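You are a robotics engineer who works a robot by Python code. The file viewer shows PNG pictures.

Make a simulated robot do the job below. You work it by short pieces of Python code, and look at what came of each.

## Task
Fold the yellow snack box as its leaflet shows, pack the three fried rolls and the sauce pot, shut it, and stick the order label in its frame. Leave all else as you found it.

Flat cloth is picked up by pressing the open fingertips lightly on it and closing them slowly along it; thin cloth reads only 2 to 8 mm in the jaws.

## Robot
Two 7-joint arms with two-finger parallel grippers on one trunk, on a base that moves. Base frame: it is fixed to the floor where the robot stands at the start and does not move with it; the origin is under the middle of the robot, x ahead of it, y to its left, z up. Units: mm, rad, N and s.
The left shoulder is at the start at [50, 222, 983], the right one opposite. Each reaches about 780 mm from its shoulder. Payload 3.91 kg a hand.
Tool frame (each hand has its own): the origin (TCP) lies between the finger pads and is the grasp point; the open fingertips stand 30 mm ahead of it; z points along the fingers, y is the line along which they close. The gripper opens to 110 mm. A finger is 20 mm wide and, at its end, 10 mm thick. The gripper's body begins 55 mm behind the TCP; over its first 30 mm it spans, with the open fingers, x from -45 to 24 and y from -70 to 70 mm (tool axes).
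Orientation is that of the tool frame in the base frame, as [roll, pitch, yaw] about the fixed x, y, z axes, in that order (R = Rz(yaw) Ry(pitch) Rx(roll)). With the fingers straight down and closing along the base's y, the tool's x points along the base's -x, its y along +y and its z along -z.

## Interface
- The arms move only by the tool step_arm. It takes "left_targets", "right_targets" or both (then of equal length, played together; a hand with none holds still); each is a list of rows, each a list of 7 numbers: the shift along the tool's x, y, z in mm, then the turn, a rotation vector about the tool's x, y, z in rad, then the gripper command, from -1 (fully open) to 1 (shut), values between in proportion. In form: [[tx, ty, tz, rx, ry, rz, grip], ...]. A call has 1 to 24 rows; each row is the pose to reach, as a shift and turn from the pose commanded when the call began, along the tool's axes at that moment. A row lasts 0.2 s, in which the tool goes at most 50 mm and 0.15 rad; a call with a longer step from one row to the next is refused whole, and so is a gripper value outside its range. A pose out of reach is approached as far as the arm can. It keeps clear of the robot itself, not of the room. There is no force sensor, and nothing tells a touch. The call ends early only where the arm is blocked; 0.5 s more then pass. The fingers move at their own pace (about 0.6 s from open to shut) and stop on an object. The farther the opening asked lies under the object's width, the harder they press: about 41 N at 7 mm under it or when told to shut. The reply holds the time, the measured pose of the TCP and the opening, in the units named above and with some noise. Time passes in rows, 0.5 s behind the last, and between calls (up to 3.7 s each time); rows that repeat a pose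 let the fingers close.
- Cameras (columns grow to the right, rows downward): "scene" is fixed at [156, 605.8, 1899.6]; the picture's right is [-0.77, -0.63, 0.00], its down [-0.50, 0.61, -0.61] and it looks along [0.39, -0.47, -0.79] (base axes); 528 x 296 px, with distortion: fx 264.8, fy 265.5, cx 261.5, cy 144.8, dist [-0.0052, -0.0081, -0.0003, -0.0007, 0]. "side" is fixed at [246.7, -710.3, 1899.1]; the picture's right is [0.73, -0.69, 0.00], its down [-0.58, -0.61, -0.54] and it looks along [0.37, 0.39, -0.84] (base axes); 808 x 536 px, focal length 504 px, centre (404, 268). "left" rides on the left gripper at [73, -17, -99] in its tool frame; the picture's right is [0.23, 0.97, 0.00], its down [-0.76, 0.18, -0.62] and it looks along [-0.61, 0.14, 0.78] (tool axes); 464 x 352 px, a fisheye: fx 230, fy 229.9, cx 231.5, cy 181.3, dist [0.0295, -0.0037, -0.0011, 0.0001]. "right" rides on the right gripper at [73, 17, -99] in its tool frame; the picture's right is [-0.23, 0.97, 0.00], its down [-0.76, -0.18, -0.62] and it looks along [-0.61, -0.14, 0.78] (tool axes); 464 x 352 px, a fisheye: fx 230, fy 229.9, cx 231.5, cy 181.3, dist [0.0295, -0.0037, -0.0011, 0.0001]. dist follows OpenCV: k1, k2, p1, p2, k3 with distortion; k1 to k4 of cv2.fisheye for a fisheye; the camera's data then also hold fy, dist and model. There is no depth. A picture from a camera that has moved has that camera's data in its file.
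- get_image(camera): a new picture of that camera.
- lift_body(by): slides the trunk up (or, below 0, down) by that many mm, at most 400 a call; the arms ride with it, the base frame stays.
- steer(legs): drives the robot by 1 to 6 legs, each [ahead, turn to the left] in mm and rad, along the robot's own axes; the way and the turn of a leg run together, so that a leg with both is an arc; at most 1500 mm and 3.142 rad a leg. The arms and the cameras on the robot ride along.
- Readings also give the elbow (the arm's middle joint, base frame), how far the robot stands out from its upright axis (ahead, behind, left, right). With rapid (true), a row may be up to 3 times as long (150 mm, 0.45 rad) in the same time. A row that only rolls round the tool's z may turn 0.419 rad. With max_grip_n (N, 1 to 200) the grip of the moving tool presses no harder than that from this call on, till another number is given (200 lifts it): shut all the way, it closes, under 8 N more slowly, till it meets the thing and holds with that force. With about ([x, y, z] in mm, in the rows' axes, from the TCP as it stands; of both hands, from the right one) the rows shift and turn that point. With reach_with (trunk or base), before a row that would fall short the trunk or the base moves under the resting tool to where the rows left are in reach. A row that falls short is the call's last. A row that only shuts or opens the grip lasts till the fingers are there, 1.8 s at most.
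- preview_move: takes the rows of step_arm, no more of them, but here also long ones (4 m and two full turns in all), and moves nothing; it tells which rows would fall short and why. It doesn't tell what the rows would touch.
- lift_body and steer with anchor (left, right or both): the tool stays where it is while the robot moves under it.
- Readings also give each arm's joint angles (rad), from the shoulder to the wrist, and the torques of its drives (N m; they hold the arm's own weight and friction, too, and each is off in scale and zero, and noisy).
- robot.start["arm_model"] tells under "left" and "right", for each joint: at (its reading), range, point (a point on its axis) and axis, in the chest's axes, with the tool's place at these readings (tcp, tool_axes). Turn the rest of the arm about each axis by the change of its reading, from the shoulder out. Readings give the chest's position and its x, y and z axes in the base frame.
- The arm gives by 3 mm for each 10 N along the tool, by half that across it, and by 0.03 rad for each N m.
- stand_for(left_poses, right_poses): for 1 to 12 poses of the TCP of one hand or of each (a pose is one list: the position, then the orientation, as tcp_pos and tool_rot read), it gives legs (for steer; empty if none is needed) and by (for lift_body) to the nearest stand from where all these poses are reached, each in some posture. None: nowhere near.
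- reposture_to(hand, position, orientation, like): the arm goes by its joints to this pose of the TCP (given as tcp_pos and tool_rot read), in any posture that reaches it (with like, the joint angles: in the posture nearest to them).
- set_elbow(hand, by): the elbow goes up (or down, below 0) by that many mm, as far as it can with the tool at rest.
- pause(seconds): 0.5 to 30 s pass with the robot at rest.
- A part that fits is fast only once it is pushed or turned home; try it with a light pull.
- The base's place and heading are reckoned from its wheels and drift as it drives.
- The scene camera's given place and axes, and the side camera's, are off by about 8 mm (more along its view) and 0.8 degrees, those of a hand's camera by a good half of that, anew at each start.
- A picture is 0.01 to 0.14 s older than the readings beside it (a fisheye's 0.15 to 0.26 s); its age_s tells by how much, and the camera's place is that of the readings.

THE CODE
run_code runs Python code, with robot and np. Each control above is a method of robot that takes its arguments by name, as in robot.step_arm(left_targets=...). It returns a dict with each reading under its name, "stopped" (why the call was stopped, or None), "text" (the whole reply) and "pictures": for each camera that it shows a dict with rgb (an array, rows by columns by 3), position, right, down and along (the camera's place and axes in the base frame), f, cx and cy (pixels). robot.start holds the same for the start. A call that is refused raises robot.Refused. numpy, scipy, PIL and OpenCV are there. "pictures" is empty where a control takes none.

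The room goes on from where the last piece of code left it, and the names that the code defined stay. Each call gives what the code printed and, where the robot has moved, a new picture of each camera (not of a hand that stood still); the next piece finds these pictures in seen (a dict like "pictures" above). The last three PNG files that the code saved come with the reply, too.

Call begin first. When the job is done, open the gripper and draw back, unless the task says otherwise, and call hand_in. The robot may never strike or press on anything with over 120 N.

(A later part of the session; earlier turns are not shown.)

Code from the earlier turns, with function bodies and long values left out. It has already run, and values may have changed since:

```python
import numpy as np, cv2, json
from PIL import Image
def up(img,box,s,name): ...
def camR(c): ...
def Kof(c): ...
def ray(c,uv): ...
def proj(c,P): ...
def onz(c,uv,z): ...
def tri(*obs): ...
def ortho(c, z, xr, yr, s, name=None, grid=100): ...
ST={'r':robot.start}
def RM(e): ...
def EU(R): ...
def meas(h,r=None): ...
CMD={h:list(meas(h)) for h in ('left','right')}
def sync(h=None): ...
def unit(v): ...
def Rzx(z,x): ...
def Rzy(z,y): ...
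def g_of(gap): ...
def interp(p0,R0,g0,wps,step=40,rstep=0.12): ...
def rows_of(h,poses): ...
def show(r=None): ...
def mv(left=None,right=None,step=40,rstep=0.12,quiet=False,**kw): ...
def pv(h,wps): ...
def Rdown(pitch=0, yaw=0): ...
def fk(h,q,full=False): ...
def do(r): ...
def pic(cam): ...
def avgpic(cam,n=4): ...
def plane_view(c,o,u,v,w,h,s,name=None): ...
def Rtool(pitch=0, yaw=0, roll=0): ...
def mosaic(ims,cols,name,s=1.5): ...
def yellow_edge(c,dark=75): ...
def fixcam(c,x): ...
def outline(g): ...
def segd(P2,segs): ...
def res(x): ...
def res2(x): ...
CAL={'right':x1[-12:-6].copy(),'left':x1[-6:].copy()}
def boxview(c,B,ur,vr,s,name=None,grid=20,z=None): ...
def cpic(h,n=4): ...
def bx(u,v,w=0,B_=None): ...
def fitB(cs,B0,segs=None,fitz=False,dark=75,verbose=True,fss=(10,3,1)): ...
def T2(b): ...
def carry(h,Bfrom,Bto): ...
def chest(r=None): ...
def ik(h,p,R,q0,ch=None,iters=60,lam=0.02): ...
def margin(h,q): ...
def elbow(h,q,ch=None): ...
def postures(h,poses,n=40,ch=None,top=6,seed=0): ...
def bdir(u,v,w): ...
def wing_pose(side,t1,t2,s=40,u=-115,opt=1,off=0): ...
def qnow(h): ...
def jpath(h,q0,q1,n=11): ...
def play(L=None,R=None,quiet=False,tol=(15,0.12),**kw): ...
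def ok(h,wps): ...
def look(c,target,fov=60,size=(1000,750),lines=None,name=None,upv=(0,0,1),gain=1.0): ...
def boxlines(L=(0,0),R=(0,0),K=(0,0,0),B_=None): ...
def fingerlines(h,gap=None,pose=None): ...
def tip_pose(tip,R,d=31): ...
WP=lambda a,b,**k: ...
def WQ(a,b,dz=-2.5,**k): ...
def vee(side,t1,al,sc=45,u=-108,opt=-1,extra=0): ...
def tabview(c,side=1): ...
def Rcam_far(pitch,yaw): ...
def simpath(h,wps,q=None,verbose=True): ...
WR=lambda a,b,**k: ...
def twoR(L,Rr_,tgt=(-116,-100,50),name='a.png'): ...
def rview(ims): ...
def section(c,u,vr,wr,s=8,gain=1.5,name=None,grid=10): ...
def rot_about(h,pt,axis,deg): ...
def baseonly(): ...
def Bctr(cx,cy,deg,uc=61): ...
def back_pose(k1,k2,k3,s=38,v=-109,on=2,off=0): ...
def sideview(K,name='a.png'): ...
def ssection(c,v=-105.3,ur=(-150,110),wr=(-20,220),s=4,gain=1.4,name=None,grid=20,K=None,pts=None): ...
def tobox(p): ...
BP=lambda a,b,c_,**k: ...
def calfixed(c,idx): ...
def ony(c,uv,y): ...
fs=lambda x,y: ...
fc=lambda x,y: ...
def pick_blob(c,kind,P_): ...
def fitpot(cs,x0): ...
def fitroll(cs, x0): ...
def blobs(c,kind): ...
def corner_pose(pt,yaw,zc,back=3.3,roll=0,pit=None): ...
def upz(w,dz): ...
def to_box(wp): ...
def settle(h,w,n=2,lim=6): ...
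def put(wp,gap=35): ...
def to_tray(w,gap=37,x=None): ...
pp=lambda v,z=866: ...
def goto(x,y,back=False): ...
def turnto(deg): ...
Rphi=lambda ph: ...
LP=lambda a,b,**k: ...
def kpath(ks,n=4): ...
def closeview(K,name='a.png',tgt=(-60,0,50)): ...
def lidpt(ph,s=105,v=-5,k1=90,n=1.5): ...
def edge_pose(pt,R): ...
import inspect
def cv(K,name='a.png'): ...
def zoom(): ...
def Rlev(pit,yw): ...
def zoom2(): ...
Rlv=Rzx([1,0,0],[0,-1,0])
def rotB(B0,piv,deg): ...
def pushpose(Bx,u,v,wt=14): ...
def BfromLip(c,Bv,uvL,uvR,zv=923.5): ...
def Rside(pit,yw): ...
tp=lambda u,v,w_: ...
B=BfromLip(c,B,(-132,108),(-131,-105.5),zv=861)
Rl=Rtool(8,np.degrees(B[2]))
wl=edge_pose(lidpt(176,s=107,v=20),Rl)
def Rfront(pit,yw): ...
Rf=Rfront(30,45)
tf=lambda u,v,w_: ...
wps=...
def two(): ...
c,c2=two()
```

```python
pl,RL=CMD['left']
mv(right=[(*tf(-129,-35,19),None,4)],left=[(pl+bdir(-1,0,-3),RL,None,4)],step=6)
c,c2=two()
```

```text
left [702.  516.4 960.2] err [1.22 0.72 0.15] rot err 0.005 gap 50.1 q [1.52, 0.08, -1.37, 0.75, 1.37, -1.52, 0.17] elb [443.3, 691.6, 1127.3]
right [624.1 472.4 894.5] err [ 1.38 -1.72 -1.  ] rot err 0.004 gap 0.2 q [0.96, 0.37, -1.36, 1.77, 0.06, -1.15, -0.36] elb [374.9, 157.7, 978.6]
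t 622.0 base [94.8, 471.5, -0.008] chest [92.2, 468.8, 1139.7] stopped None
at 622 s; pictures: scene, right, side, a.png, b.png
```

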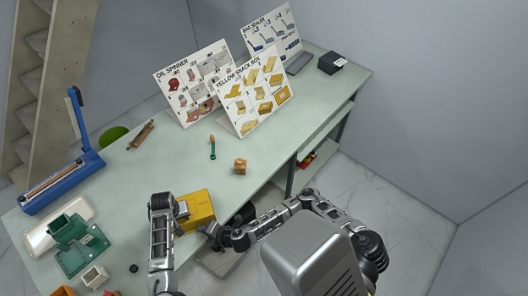

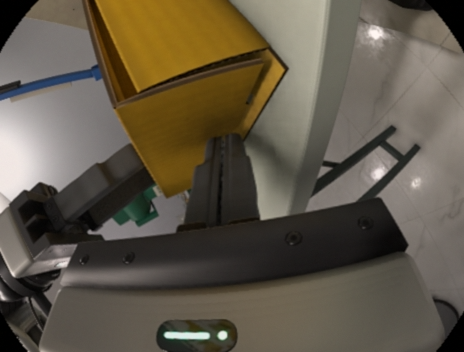

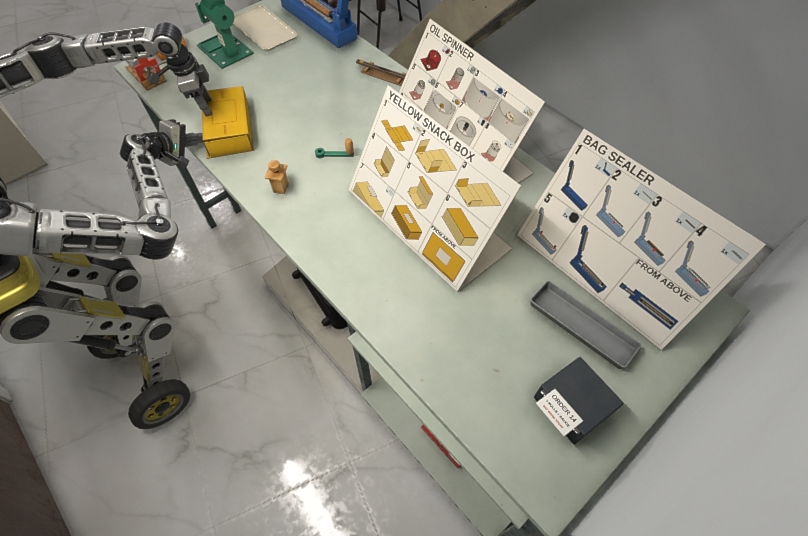

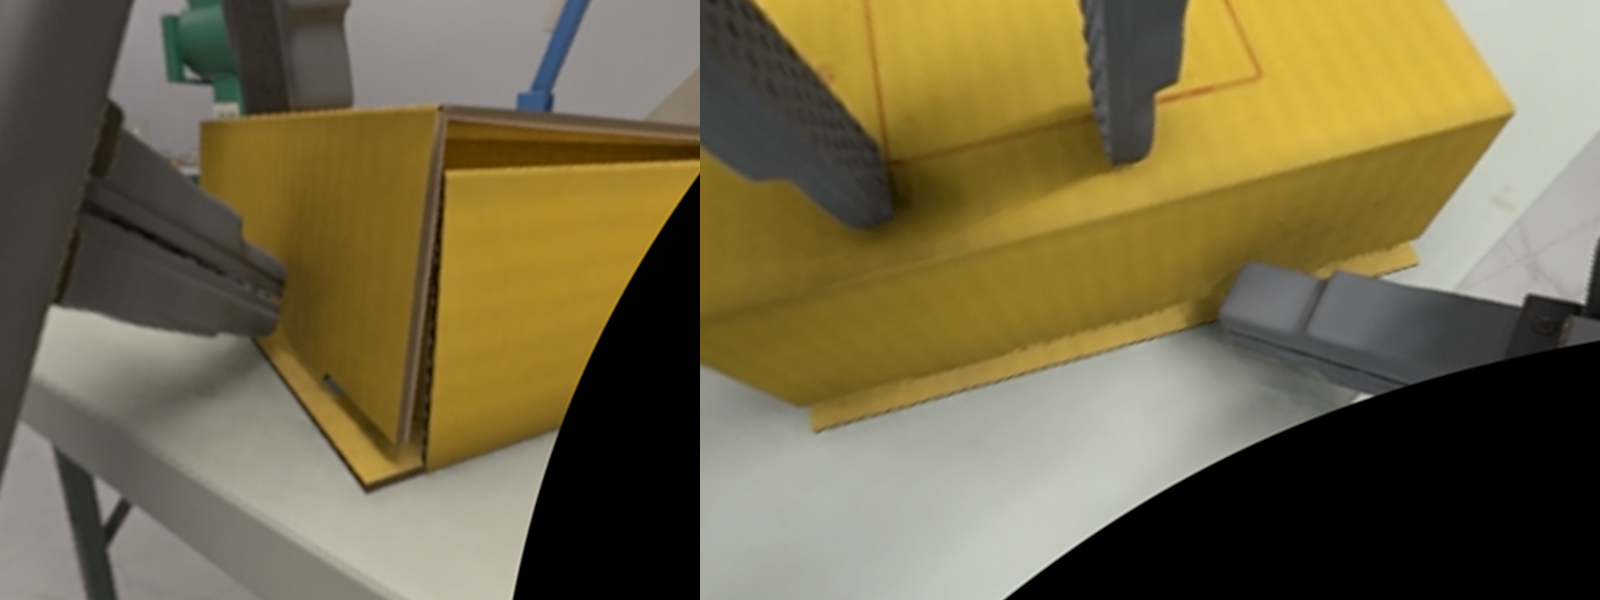

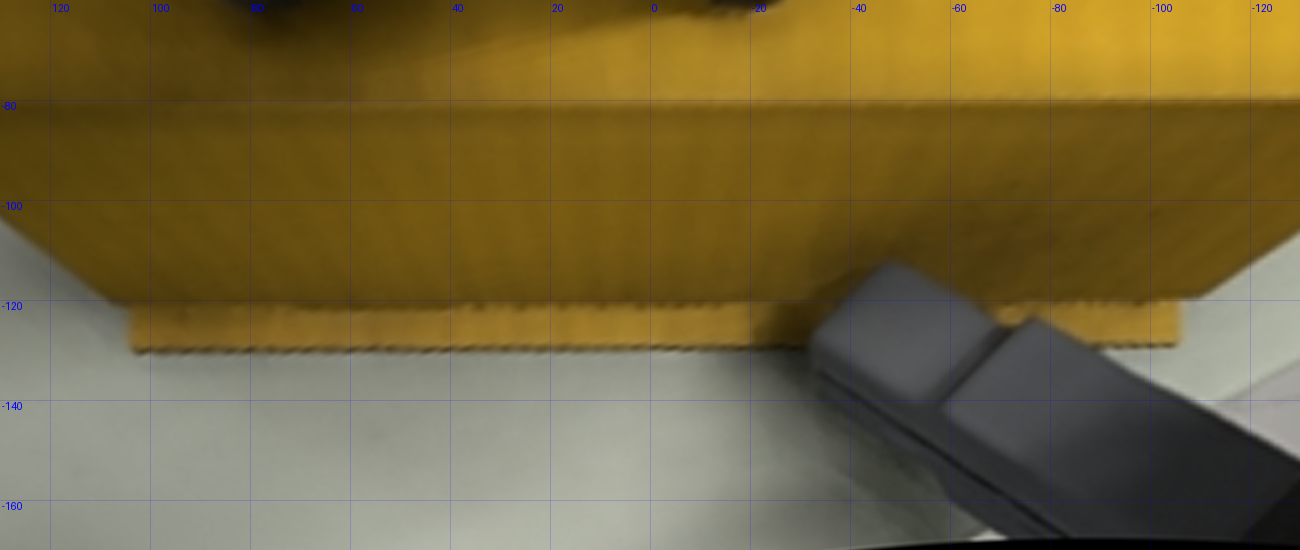

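```python
mv(right=[(*tf(-126.5,-35,19),None,3)],step=6)
c,c2=two()
```

```text
left [702.  516.2 959.8] err [ 1.22  0.52 -0.25] rot err 0.003 gap 50.2 q [1.51, 0.08, -1.38, 0.75, 1.37, -1.52, 0.17] elb [443.3, 691.6, 1127.3]
right [627.5 472.9 893.8] err [ 2.58 -0.02 -1.7 ] rot err 0.004 gap 0.2 q [0.96, 0.38, -1.35, 1.76, 0.07, -1.14, -0.37] elb [373.4, 155.0, 979.9]
t 622.7 base [94.7, 471.5, -0.008] chest [92.1, 468.8, 1139.7] stopped None
at 623 s; pictures: scene, side, a.png, b.png
```

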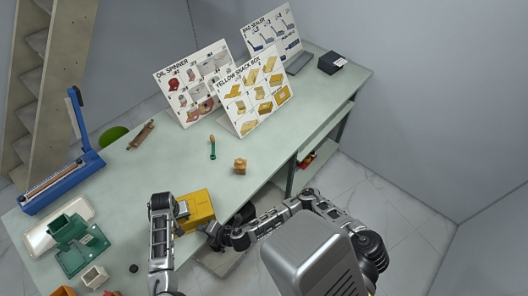

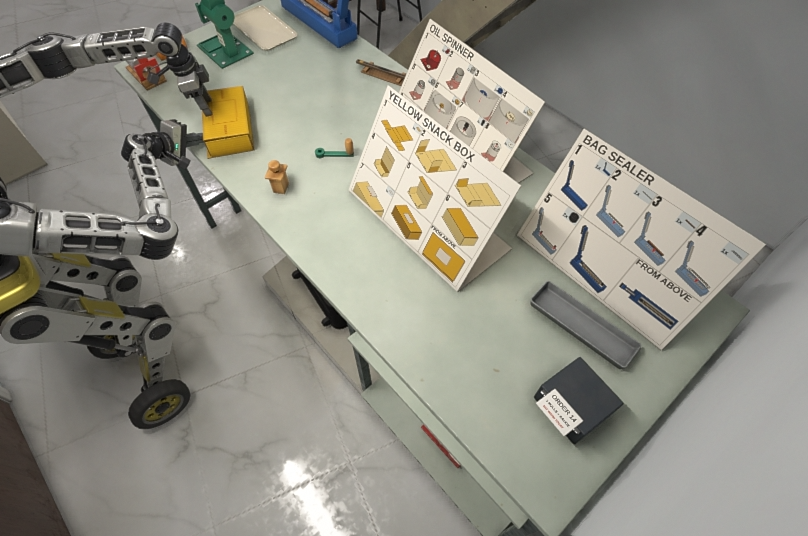

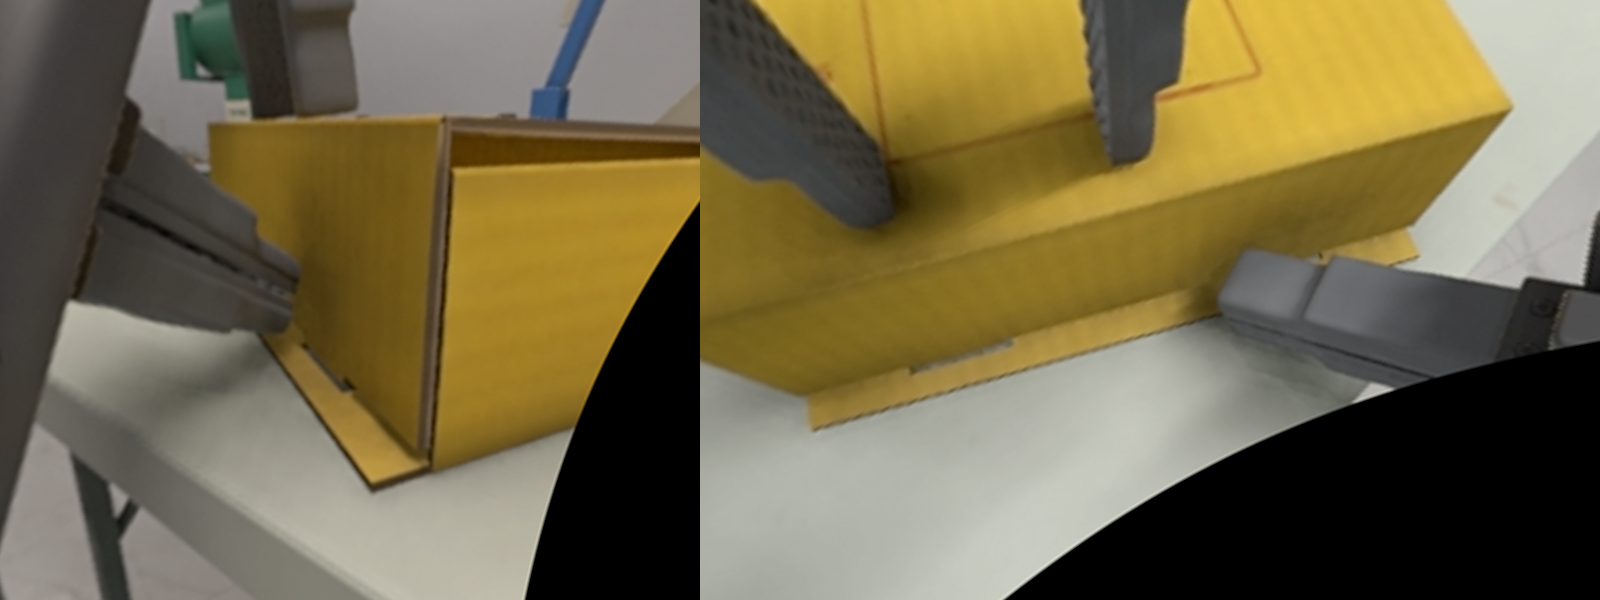

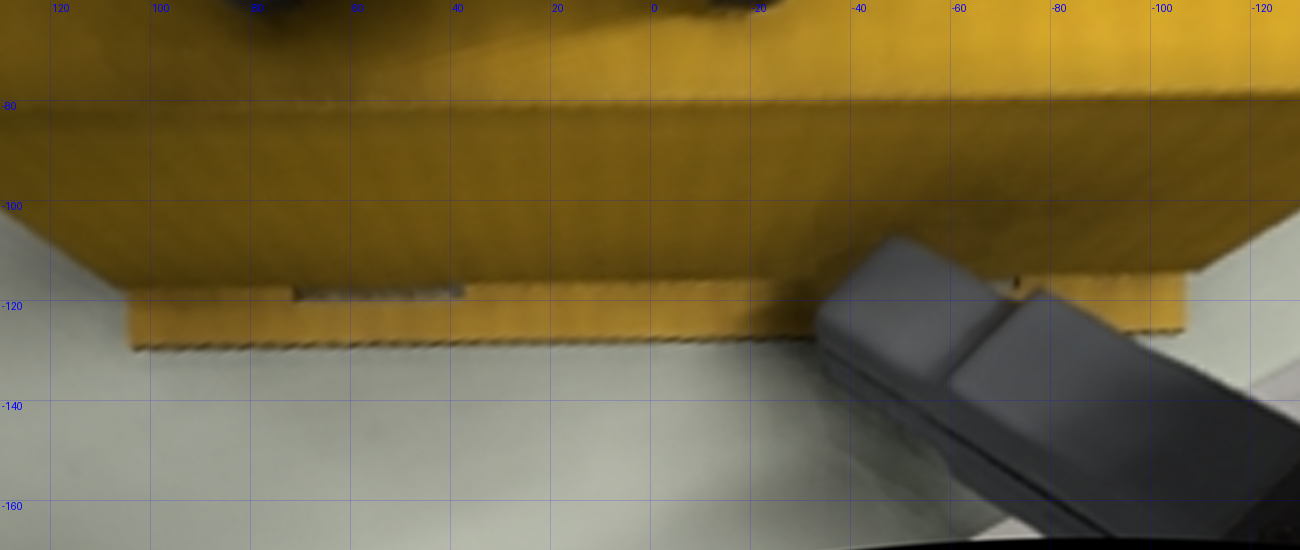

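```python
pl,RL=CMD['left']
mv(right=[(*tf(-126.5,-35,15),None,3)],left=[(np.r_[pl[:2],954],RL,None,3)],step=6)
mv(left=[(np.r_[pl[:2],950],RL,None,2),(np.r_[pl[:2],947],RL,None,4)],step=6)
c,c2=two()
```

```text
left [702.  517.  956.3] err [1.22 1.32 2.3 ] rot err 0.004 gap 50.2 q [1.51, 0.08, -1.38, 0.76, 1.36, -1.52, 0.17] elb [442.8, 691.5, 1126.5]
right [626.5 470.9 891.3] err [ 1.58 -2.02 -0.2 ] rot err 0.003 gap 0.2 q [0.95, 0.38, -1.36, 1.76, 0.06, -1.13, -0.36] elb [373.0, 152.6, 977.2]
t 623.5 base [94.7, 471.5, -0.008] chest [91.9, 468.8, 1139.8] stopped None
left [701.9 517.  956.1] err [1.12 1.32 9.1 ] rot err 0.005 gap 50.2 q [1.5, 0.08, -1.37, 0.75, 1.36, -1.52, 0.17] elb [441.6, 692.0, 1122.9]
right [625.3 470.4 891.1] err [ 0.38 -2.52 -0.4 ] rot err 0.002 gap 0.2 q [0.95, 0.38, -1.36, 1.76, 0.06, -1.13, -0.36] elb [374.2, 151.5, 978.3]
t 624.8 base [94.7, 471.5, -0.008] chest [91.1, 468.2, 1138.3] stopped None
at 625 s; pictures: scene, left, side, a.png, b.png
```

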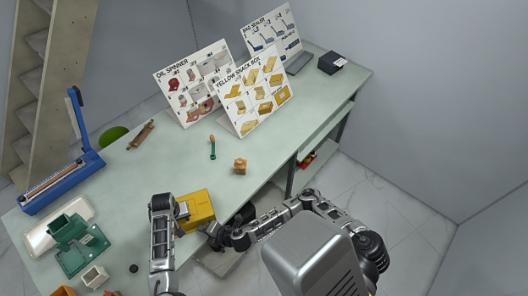

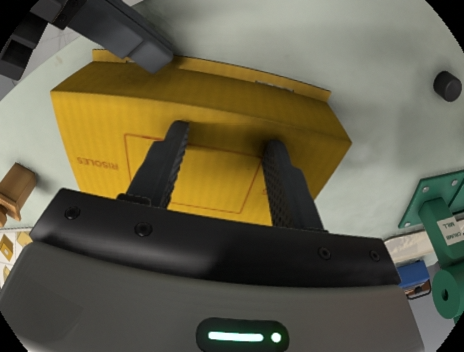

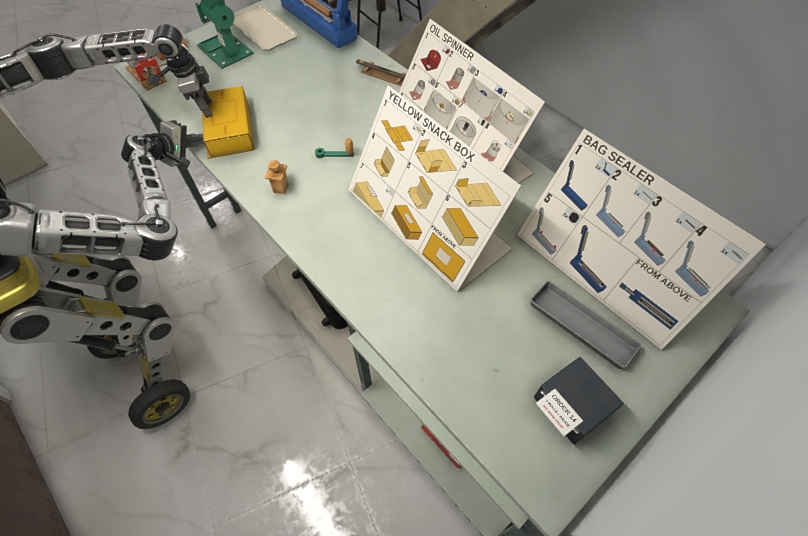

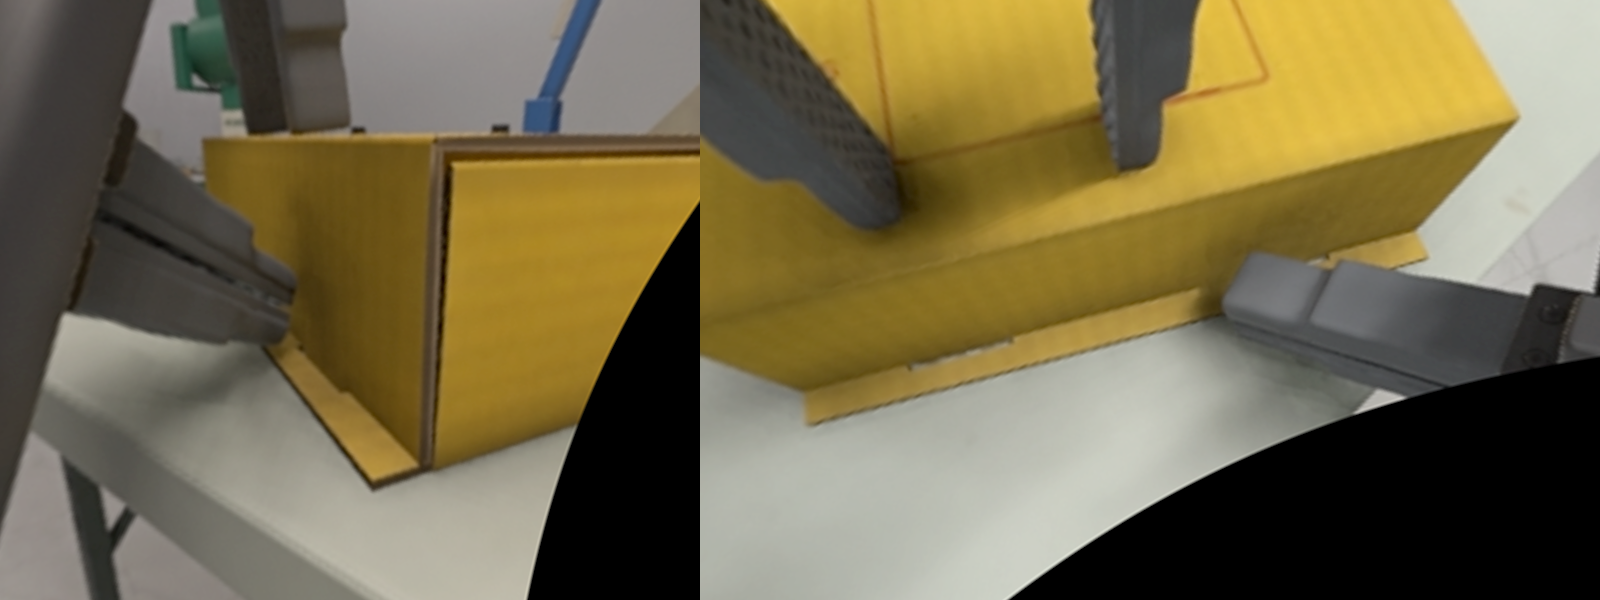

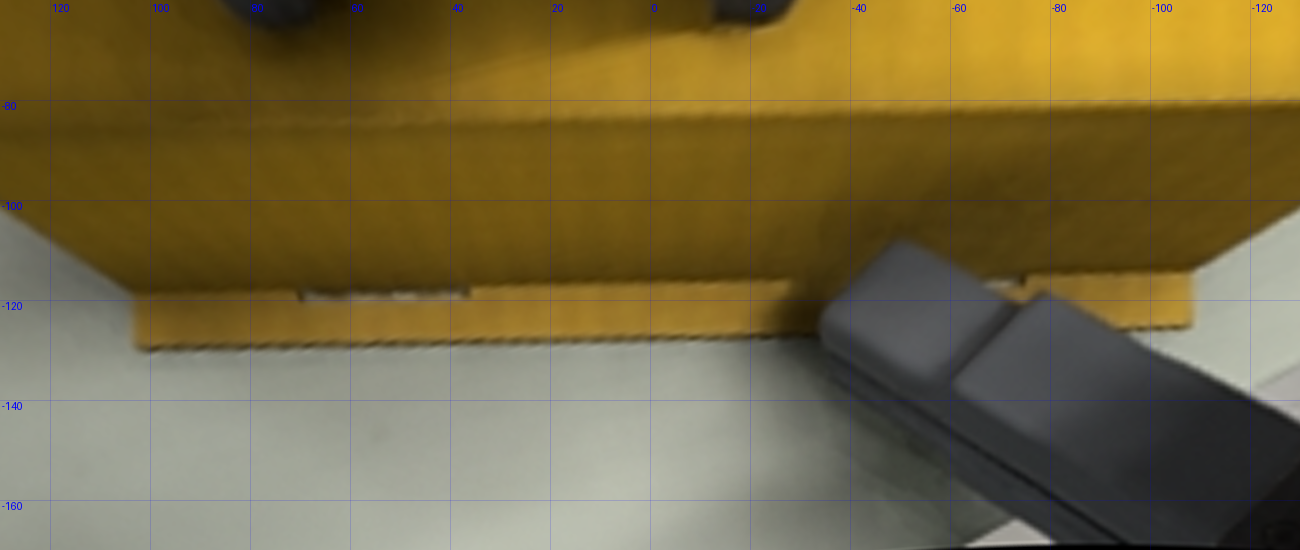

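```python
B=BfromLip(c,B,(-130,103),(-125.5,-108.5),zv=861); print(B[:2],np.degrees(B[2]))
p,R=CMD['right']; pl,RL=CMD['left']
mv(right=[(p+bdir(-8,0,0),R,None,3)],quiet=True)
mv(left=[(np.r_[pl[:2],956],RL,None,3),(np.r_[pl[:2],964],RL,None,3)],step=6)
ca=cpic('right',8)
r=robot.pause(seconds=20)
cb=cpic('right',8)
Image.fromarray(np.hstack([ssection(x,ur=(-145,-85),wr=(-10,80),s=10,grid=5) for x in (ca,cb)])).save('a.png')
```

```text
width 211.5478669237768
[781.27 448.74] -27.535851119825256
left [701.9 516.6 964. ] err [1.12 0.92 0.  ] rot err 0.004 gap 50.2 q [1.52, 0.07, -1.36, 0.74, 1.36, -1.53, 0.16] elb [443.8, 692.2, 1130.0]
right [619.4 474.7 890.2] err [ 1.58 -1.91 -1.3 ] rot err 0.003 gap 0.2 q [0.94, 0.37, -1.36, 1.78, 0.04, -1.16, -0.36] elb [373.9, 156.3, 974.8]
t 627.6 base [94.8, 471.5, -0.008] chest [92.7, 467.8, 1138.8] stopped None
at 648 s; pictures: scene, right, left, side, a.png
```

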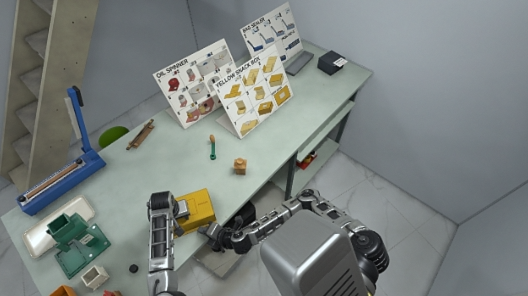

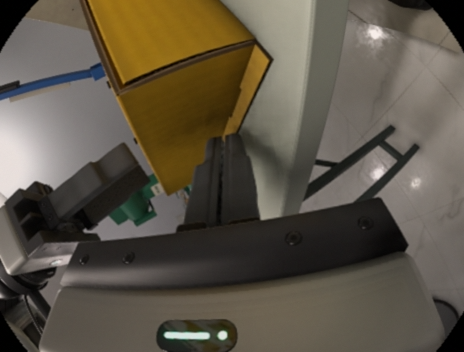

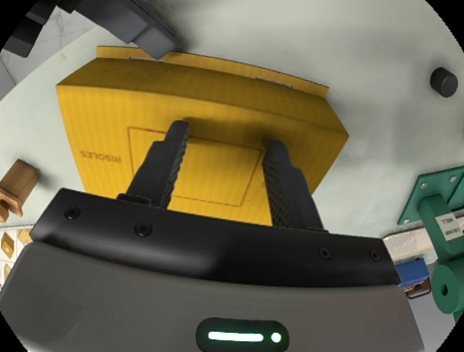

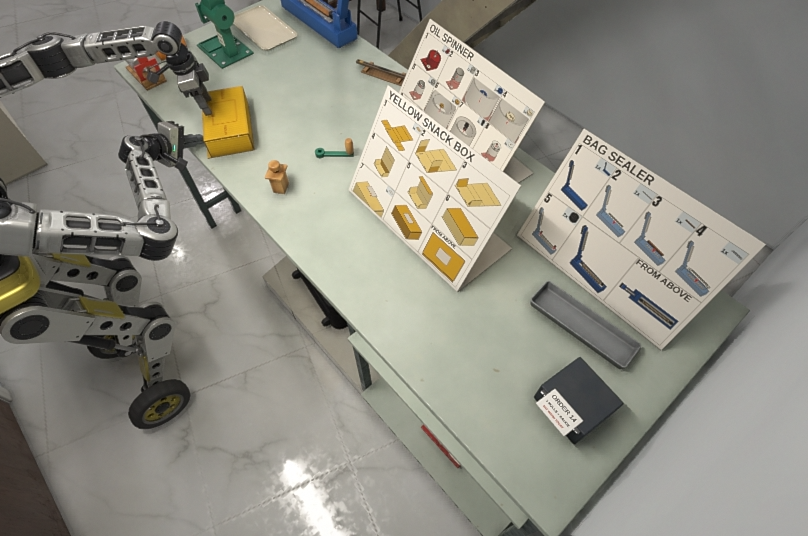

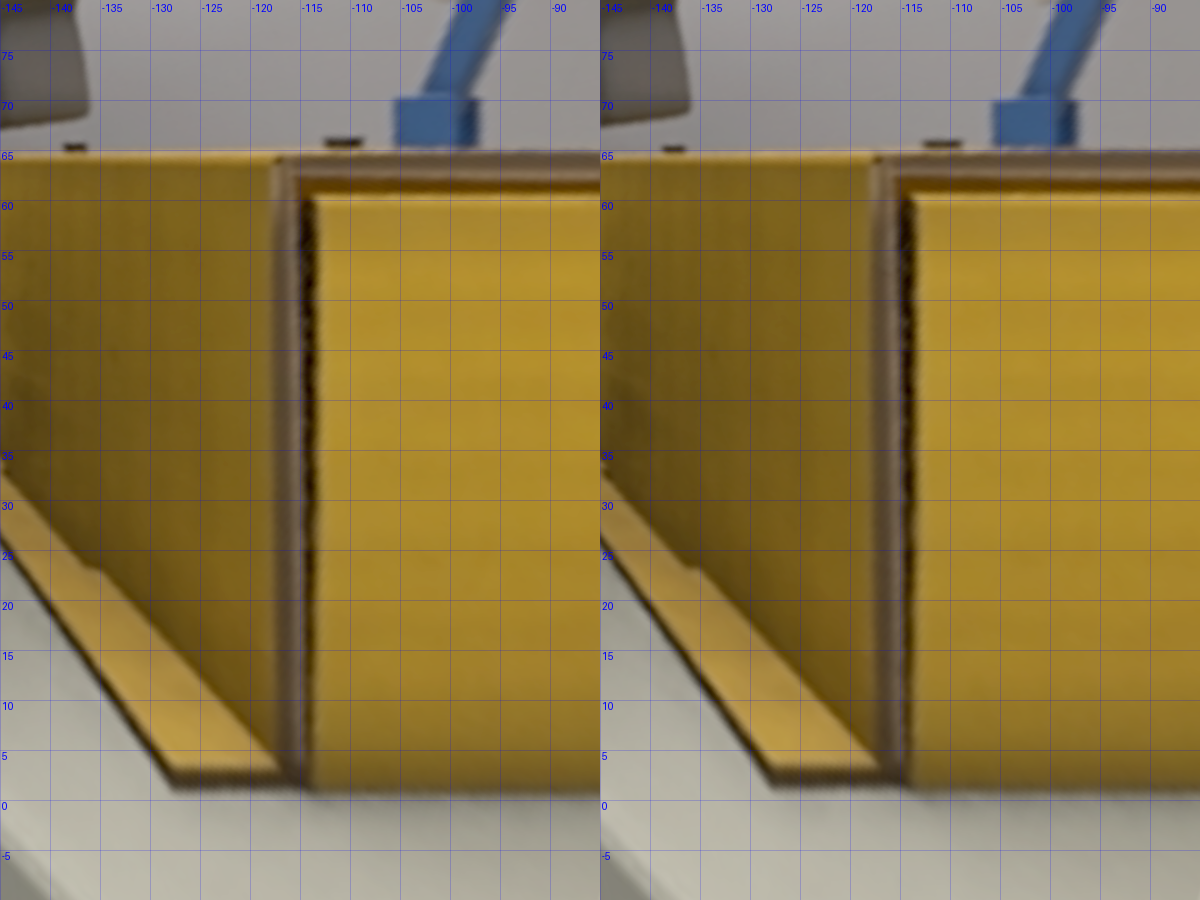

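```python
p,R=CMD['right']; pl,RL=CMD['left']
wl=[(pl+[0,0,70],RL,None,3),(bx(-110,0,190),Rtool(0,np.degrees(B[2])),-1,3)]
wr=[(p+bdir(-20,-40,15),R,None,3),(np.array([540,330,960.]),Rfront(20,35),None,5),(np.array([560,250,1020.]),Rlv,None,5)]
ok('left',wl); ok('right',wr)
mv(right=wr,quiet=True); mv(left=wl)
c=cpic('left',6); boxview(c,B,(-150,30),(-130,130),4,'b.png',z=923.5)
sd=avgpic('side',10) ; s=avgpic('scene',10)
print(CAL.keys())
up(sd['rgb'],(505,340,645,460),7,'a.png'); up(sd['rgb'],(340,170,510,300),7,'c.png')
```

```text
left [ 685.   501.8 1050.4] err [ 1.27  2.21 -0.6 ] rot err 0.003 gap 110.0 q [1.7, -0.14, -1.31, 0.39, 1.4, -1.78, 0.06] elb [432.1, 628.1, 1184.3]
right [ 561.7  248.6 1019. ] err [ 1.7 -1.4 -1. ] rot err 0.006 gap 0.2 q [0.77, 1.11, -1.21, 2.36, -0.51, -1.18, 0.02] elb [249.2, -12.1, 1036.0]
t 652.2 base [94.7, 471.5, -0.008] chest [92.2, 469.6, 1140.1] stopped None
dict_keys(['right', 'left', 'side', 'scene'])
at 652 s; pictures: scene, right, left, side, b.png, a.png, c.png
```

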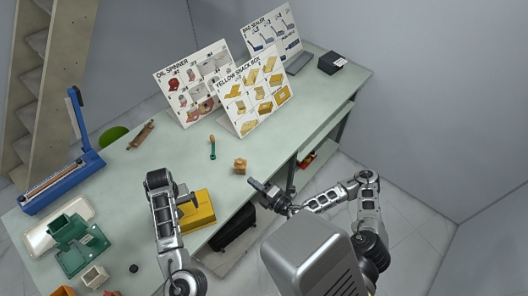

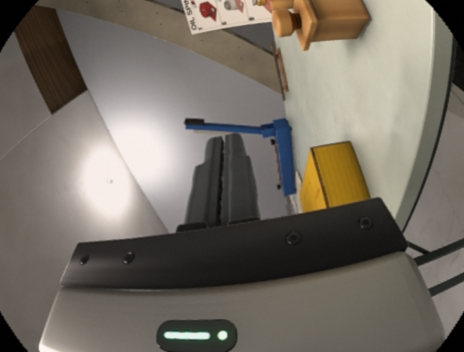

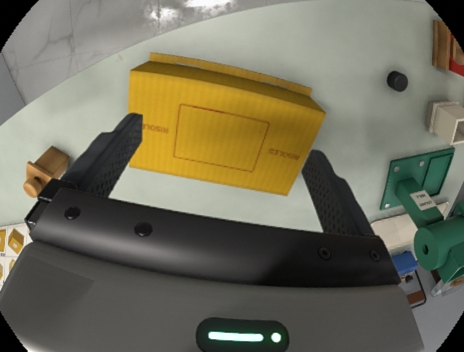

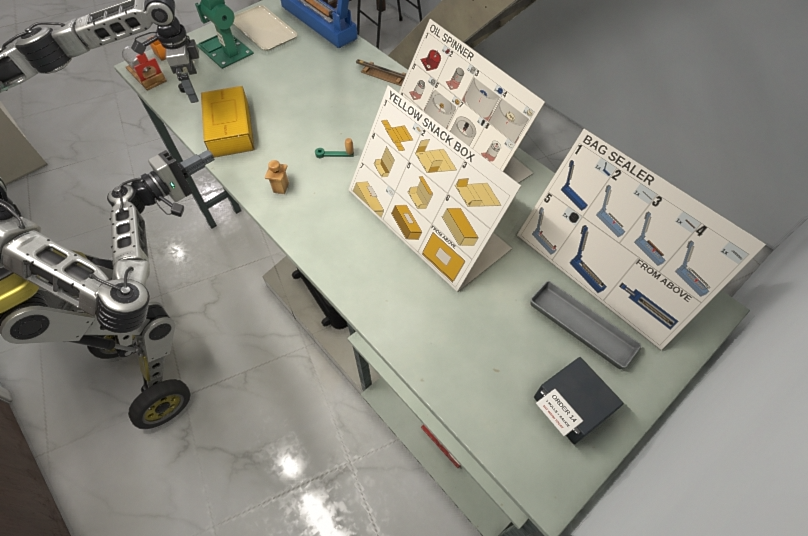

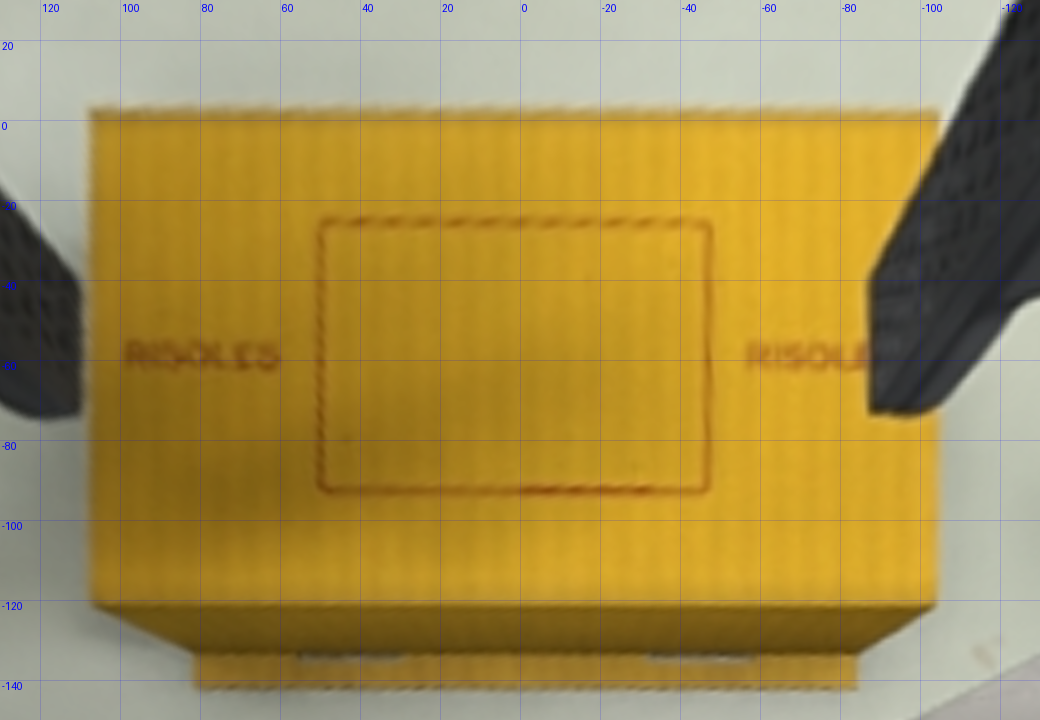

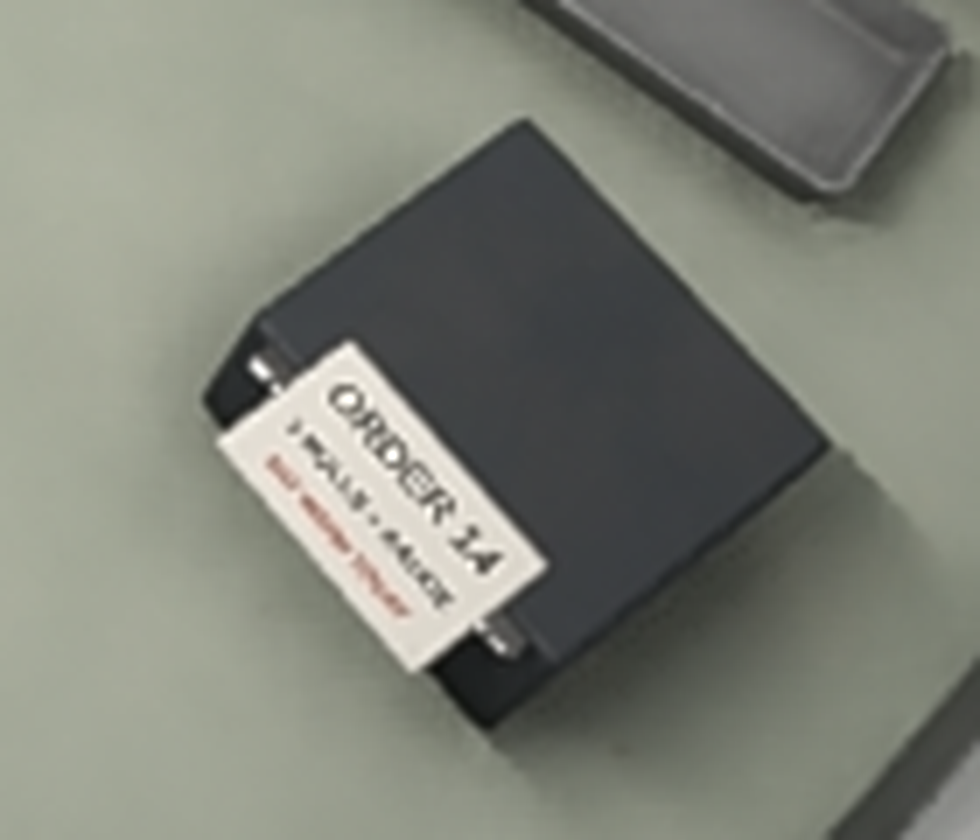

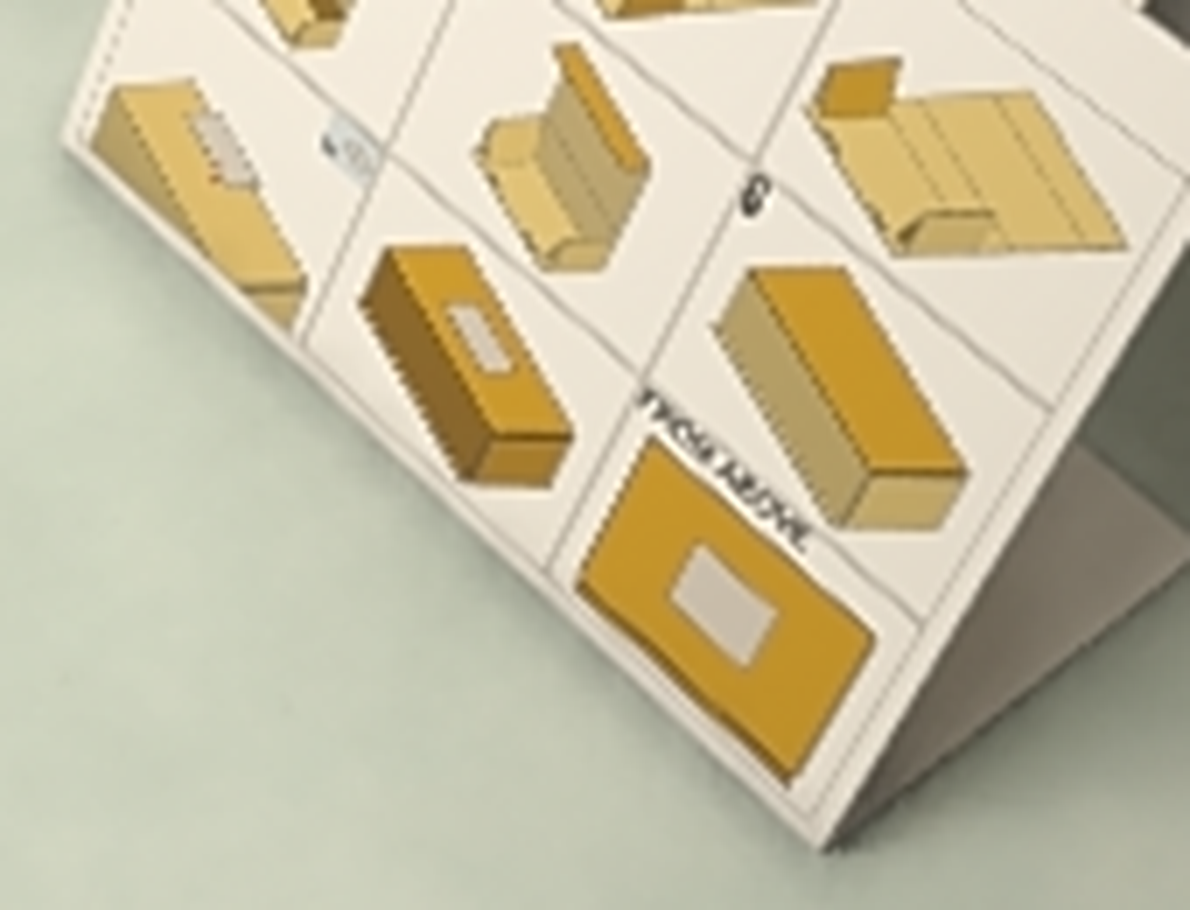

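```python
B=B.copy(); B[:2]+=bdir(0,1.5,0)[:2]
sdc=fixcam(sd,CAL['side']); sc=fixcam(s,CAL['scene'])
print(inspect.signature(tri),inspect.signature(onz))
ortho(sdc,923.5,(540,900),(300,660),2.5,'a.png',grid=50)
ortho(sdc,944,(560,900),(-900,-560),2.7,'b.png',grid=20)
ortho(sdc,858,(-100,1300),(-1100,300),0.7,'c.png',grid=100)
print([bx(u,v,62.5)[:2] for u,v in ((2.5,105.5),(2.5,-105.5),(-121,-105.5),(-121,105.5))])
print(ST['r']['text'][:1500])
```

```text
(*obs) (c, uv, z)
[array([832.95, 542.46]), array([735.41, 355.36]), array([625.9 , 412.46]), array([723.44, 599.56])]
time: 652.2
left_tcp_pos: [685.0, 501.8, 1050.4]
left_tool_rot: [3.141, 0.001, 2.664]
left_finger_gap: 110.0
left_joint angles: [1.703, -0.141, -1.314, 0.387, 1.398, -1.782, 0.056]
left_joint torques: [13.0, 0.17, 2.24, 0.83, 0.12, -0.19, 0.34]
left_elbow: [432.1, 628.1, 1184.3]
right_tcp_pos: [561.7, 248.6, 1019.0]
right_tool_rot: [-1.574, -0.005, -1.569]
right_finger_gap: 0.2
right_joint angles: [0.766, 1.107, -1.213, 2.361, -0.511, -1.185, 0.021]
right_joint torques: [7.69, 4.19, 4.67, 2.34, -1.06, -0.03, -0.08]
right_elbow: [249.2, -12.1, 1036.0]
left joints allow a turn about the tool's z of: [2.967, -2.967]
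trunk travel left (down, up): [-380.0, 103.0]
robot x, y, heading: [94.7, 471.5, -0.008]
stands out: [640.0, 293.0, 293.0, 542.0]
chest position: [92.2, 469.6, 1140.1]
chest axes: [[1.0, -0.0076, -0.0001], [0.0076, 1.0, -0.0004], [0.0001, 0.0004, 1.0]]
at 652 s; pictures: a.png, b.png, c.png
```

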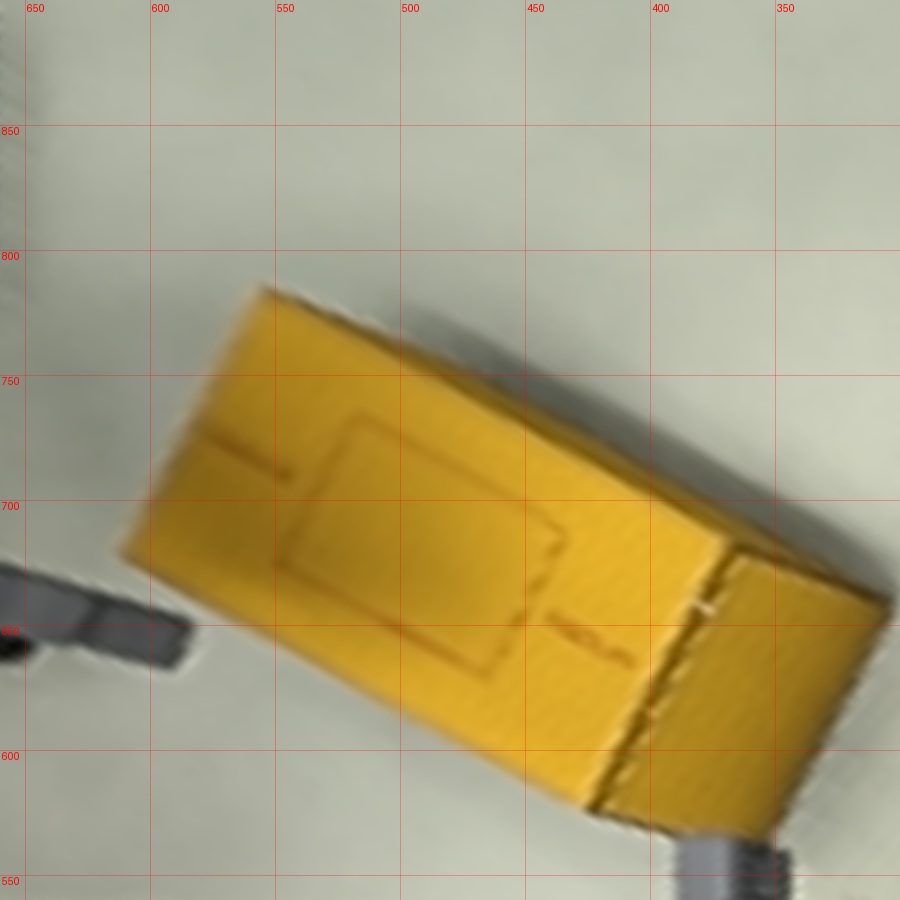

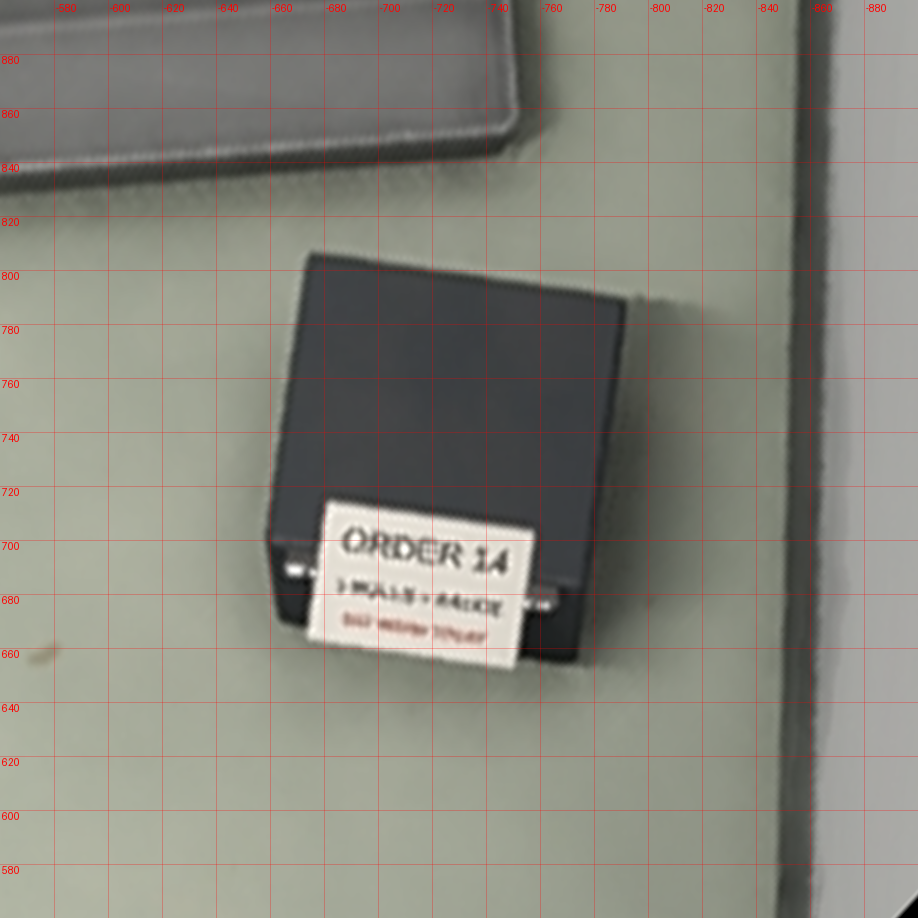

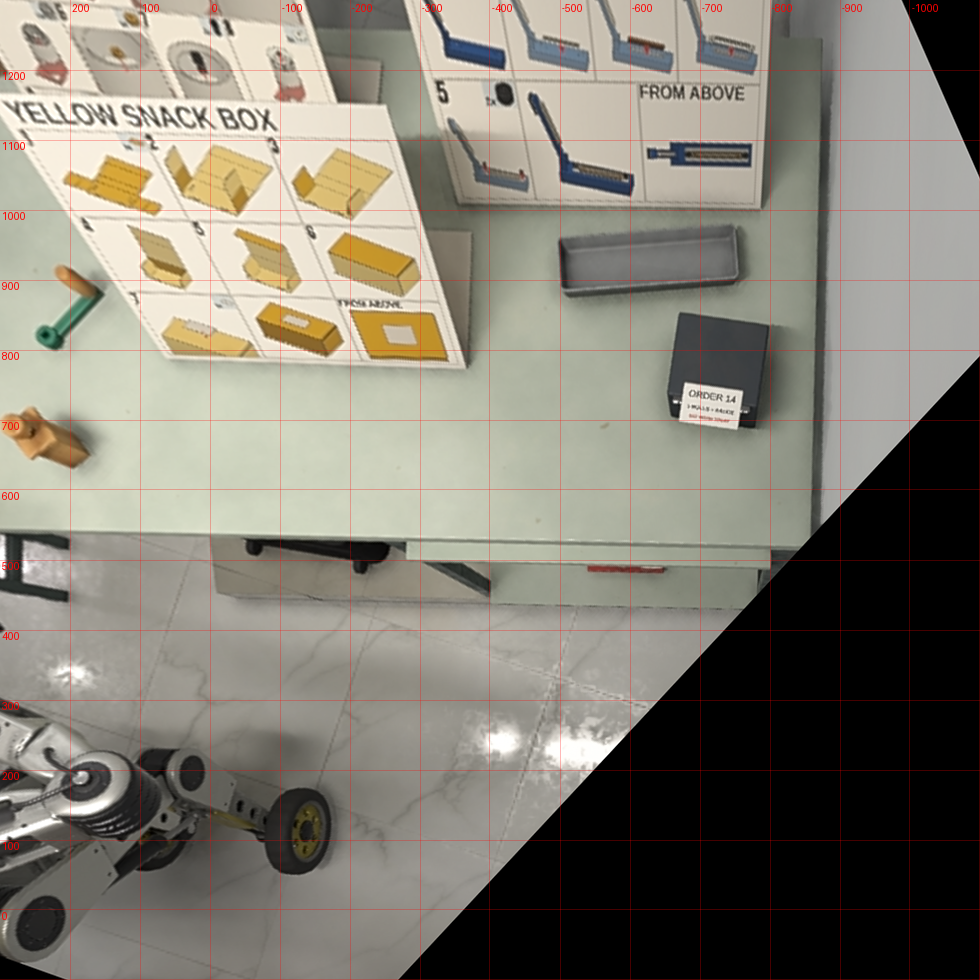

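```python
mv(left=[(np.array([520,560,1080.]),Rtool(0,-20),g_of(50),6)],quiet=True)
r=robot.set_elbow(hand='right',by=-150); ST['r']=r; sync(); print(r['stands out'],r['right_elbow'],r['stopped'])
r=robot.set_elbow(hand='left',by=-100); ST['r']=r; sync(); print(r['stands out'],r['left_elbow'],r['stopped'])
show()
ortho(sc,0,(-700,1300),(-1200,1400),0.4,'a.png',grid=200)
ortho(sdc,0,(-700,1300),(-800,2000),0.4,'b.png',grid=200);
```

```text
[501.0, 293.0, 411.0, 459.0] [177.7, 75.2, 896.5] None
[501.0, 293.0, 404.0, 457.0] [421.4, 799.6, 1147.3] None
left [ 521.4  560.5 1080. ] err [0. 0. 0.] rot err 0.000 gap 50.3 q [1.57, 0.45, -1.13, 1.68, 1.63, -2.01, 0.9] elb [421.4, 799.6, 1147.3]
right [ 561.3  247.9 1018.5] err [0. 0. 0.] rot err 0.000 gap 0.2 q [0.06, 0.62, -0.35, 2.36, -0.4, -0.88, -0.68] elb [174.1, 78.6, 893.7]
t 657.1 base [94.7, 471.5, -0.008] chest [91.5, 468.9, 1138.8] stopped None
at 657 s; pictures: scene, left, side, a.png, b.png
```

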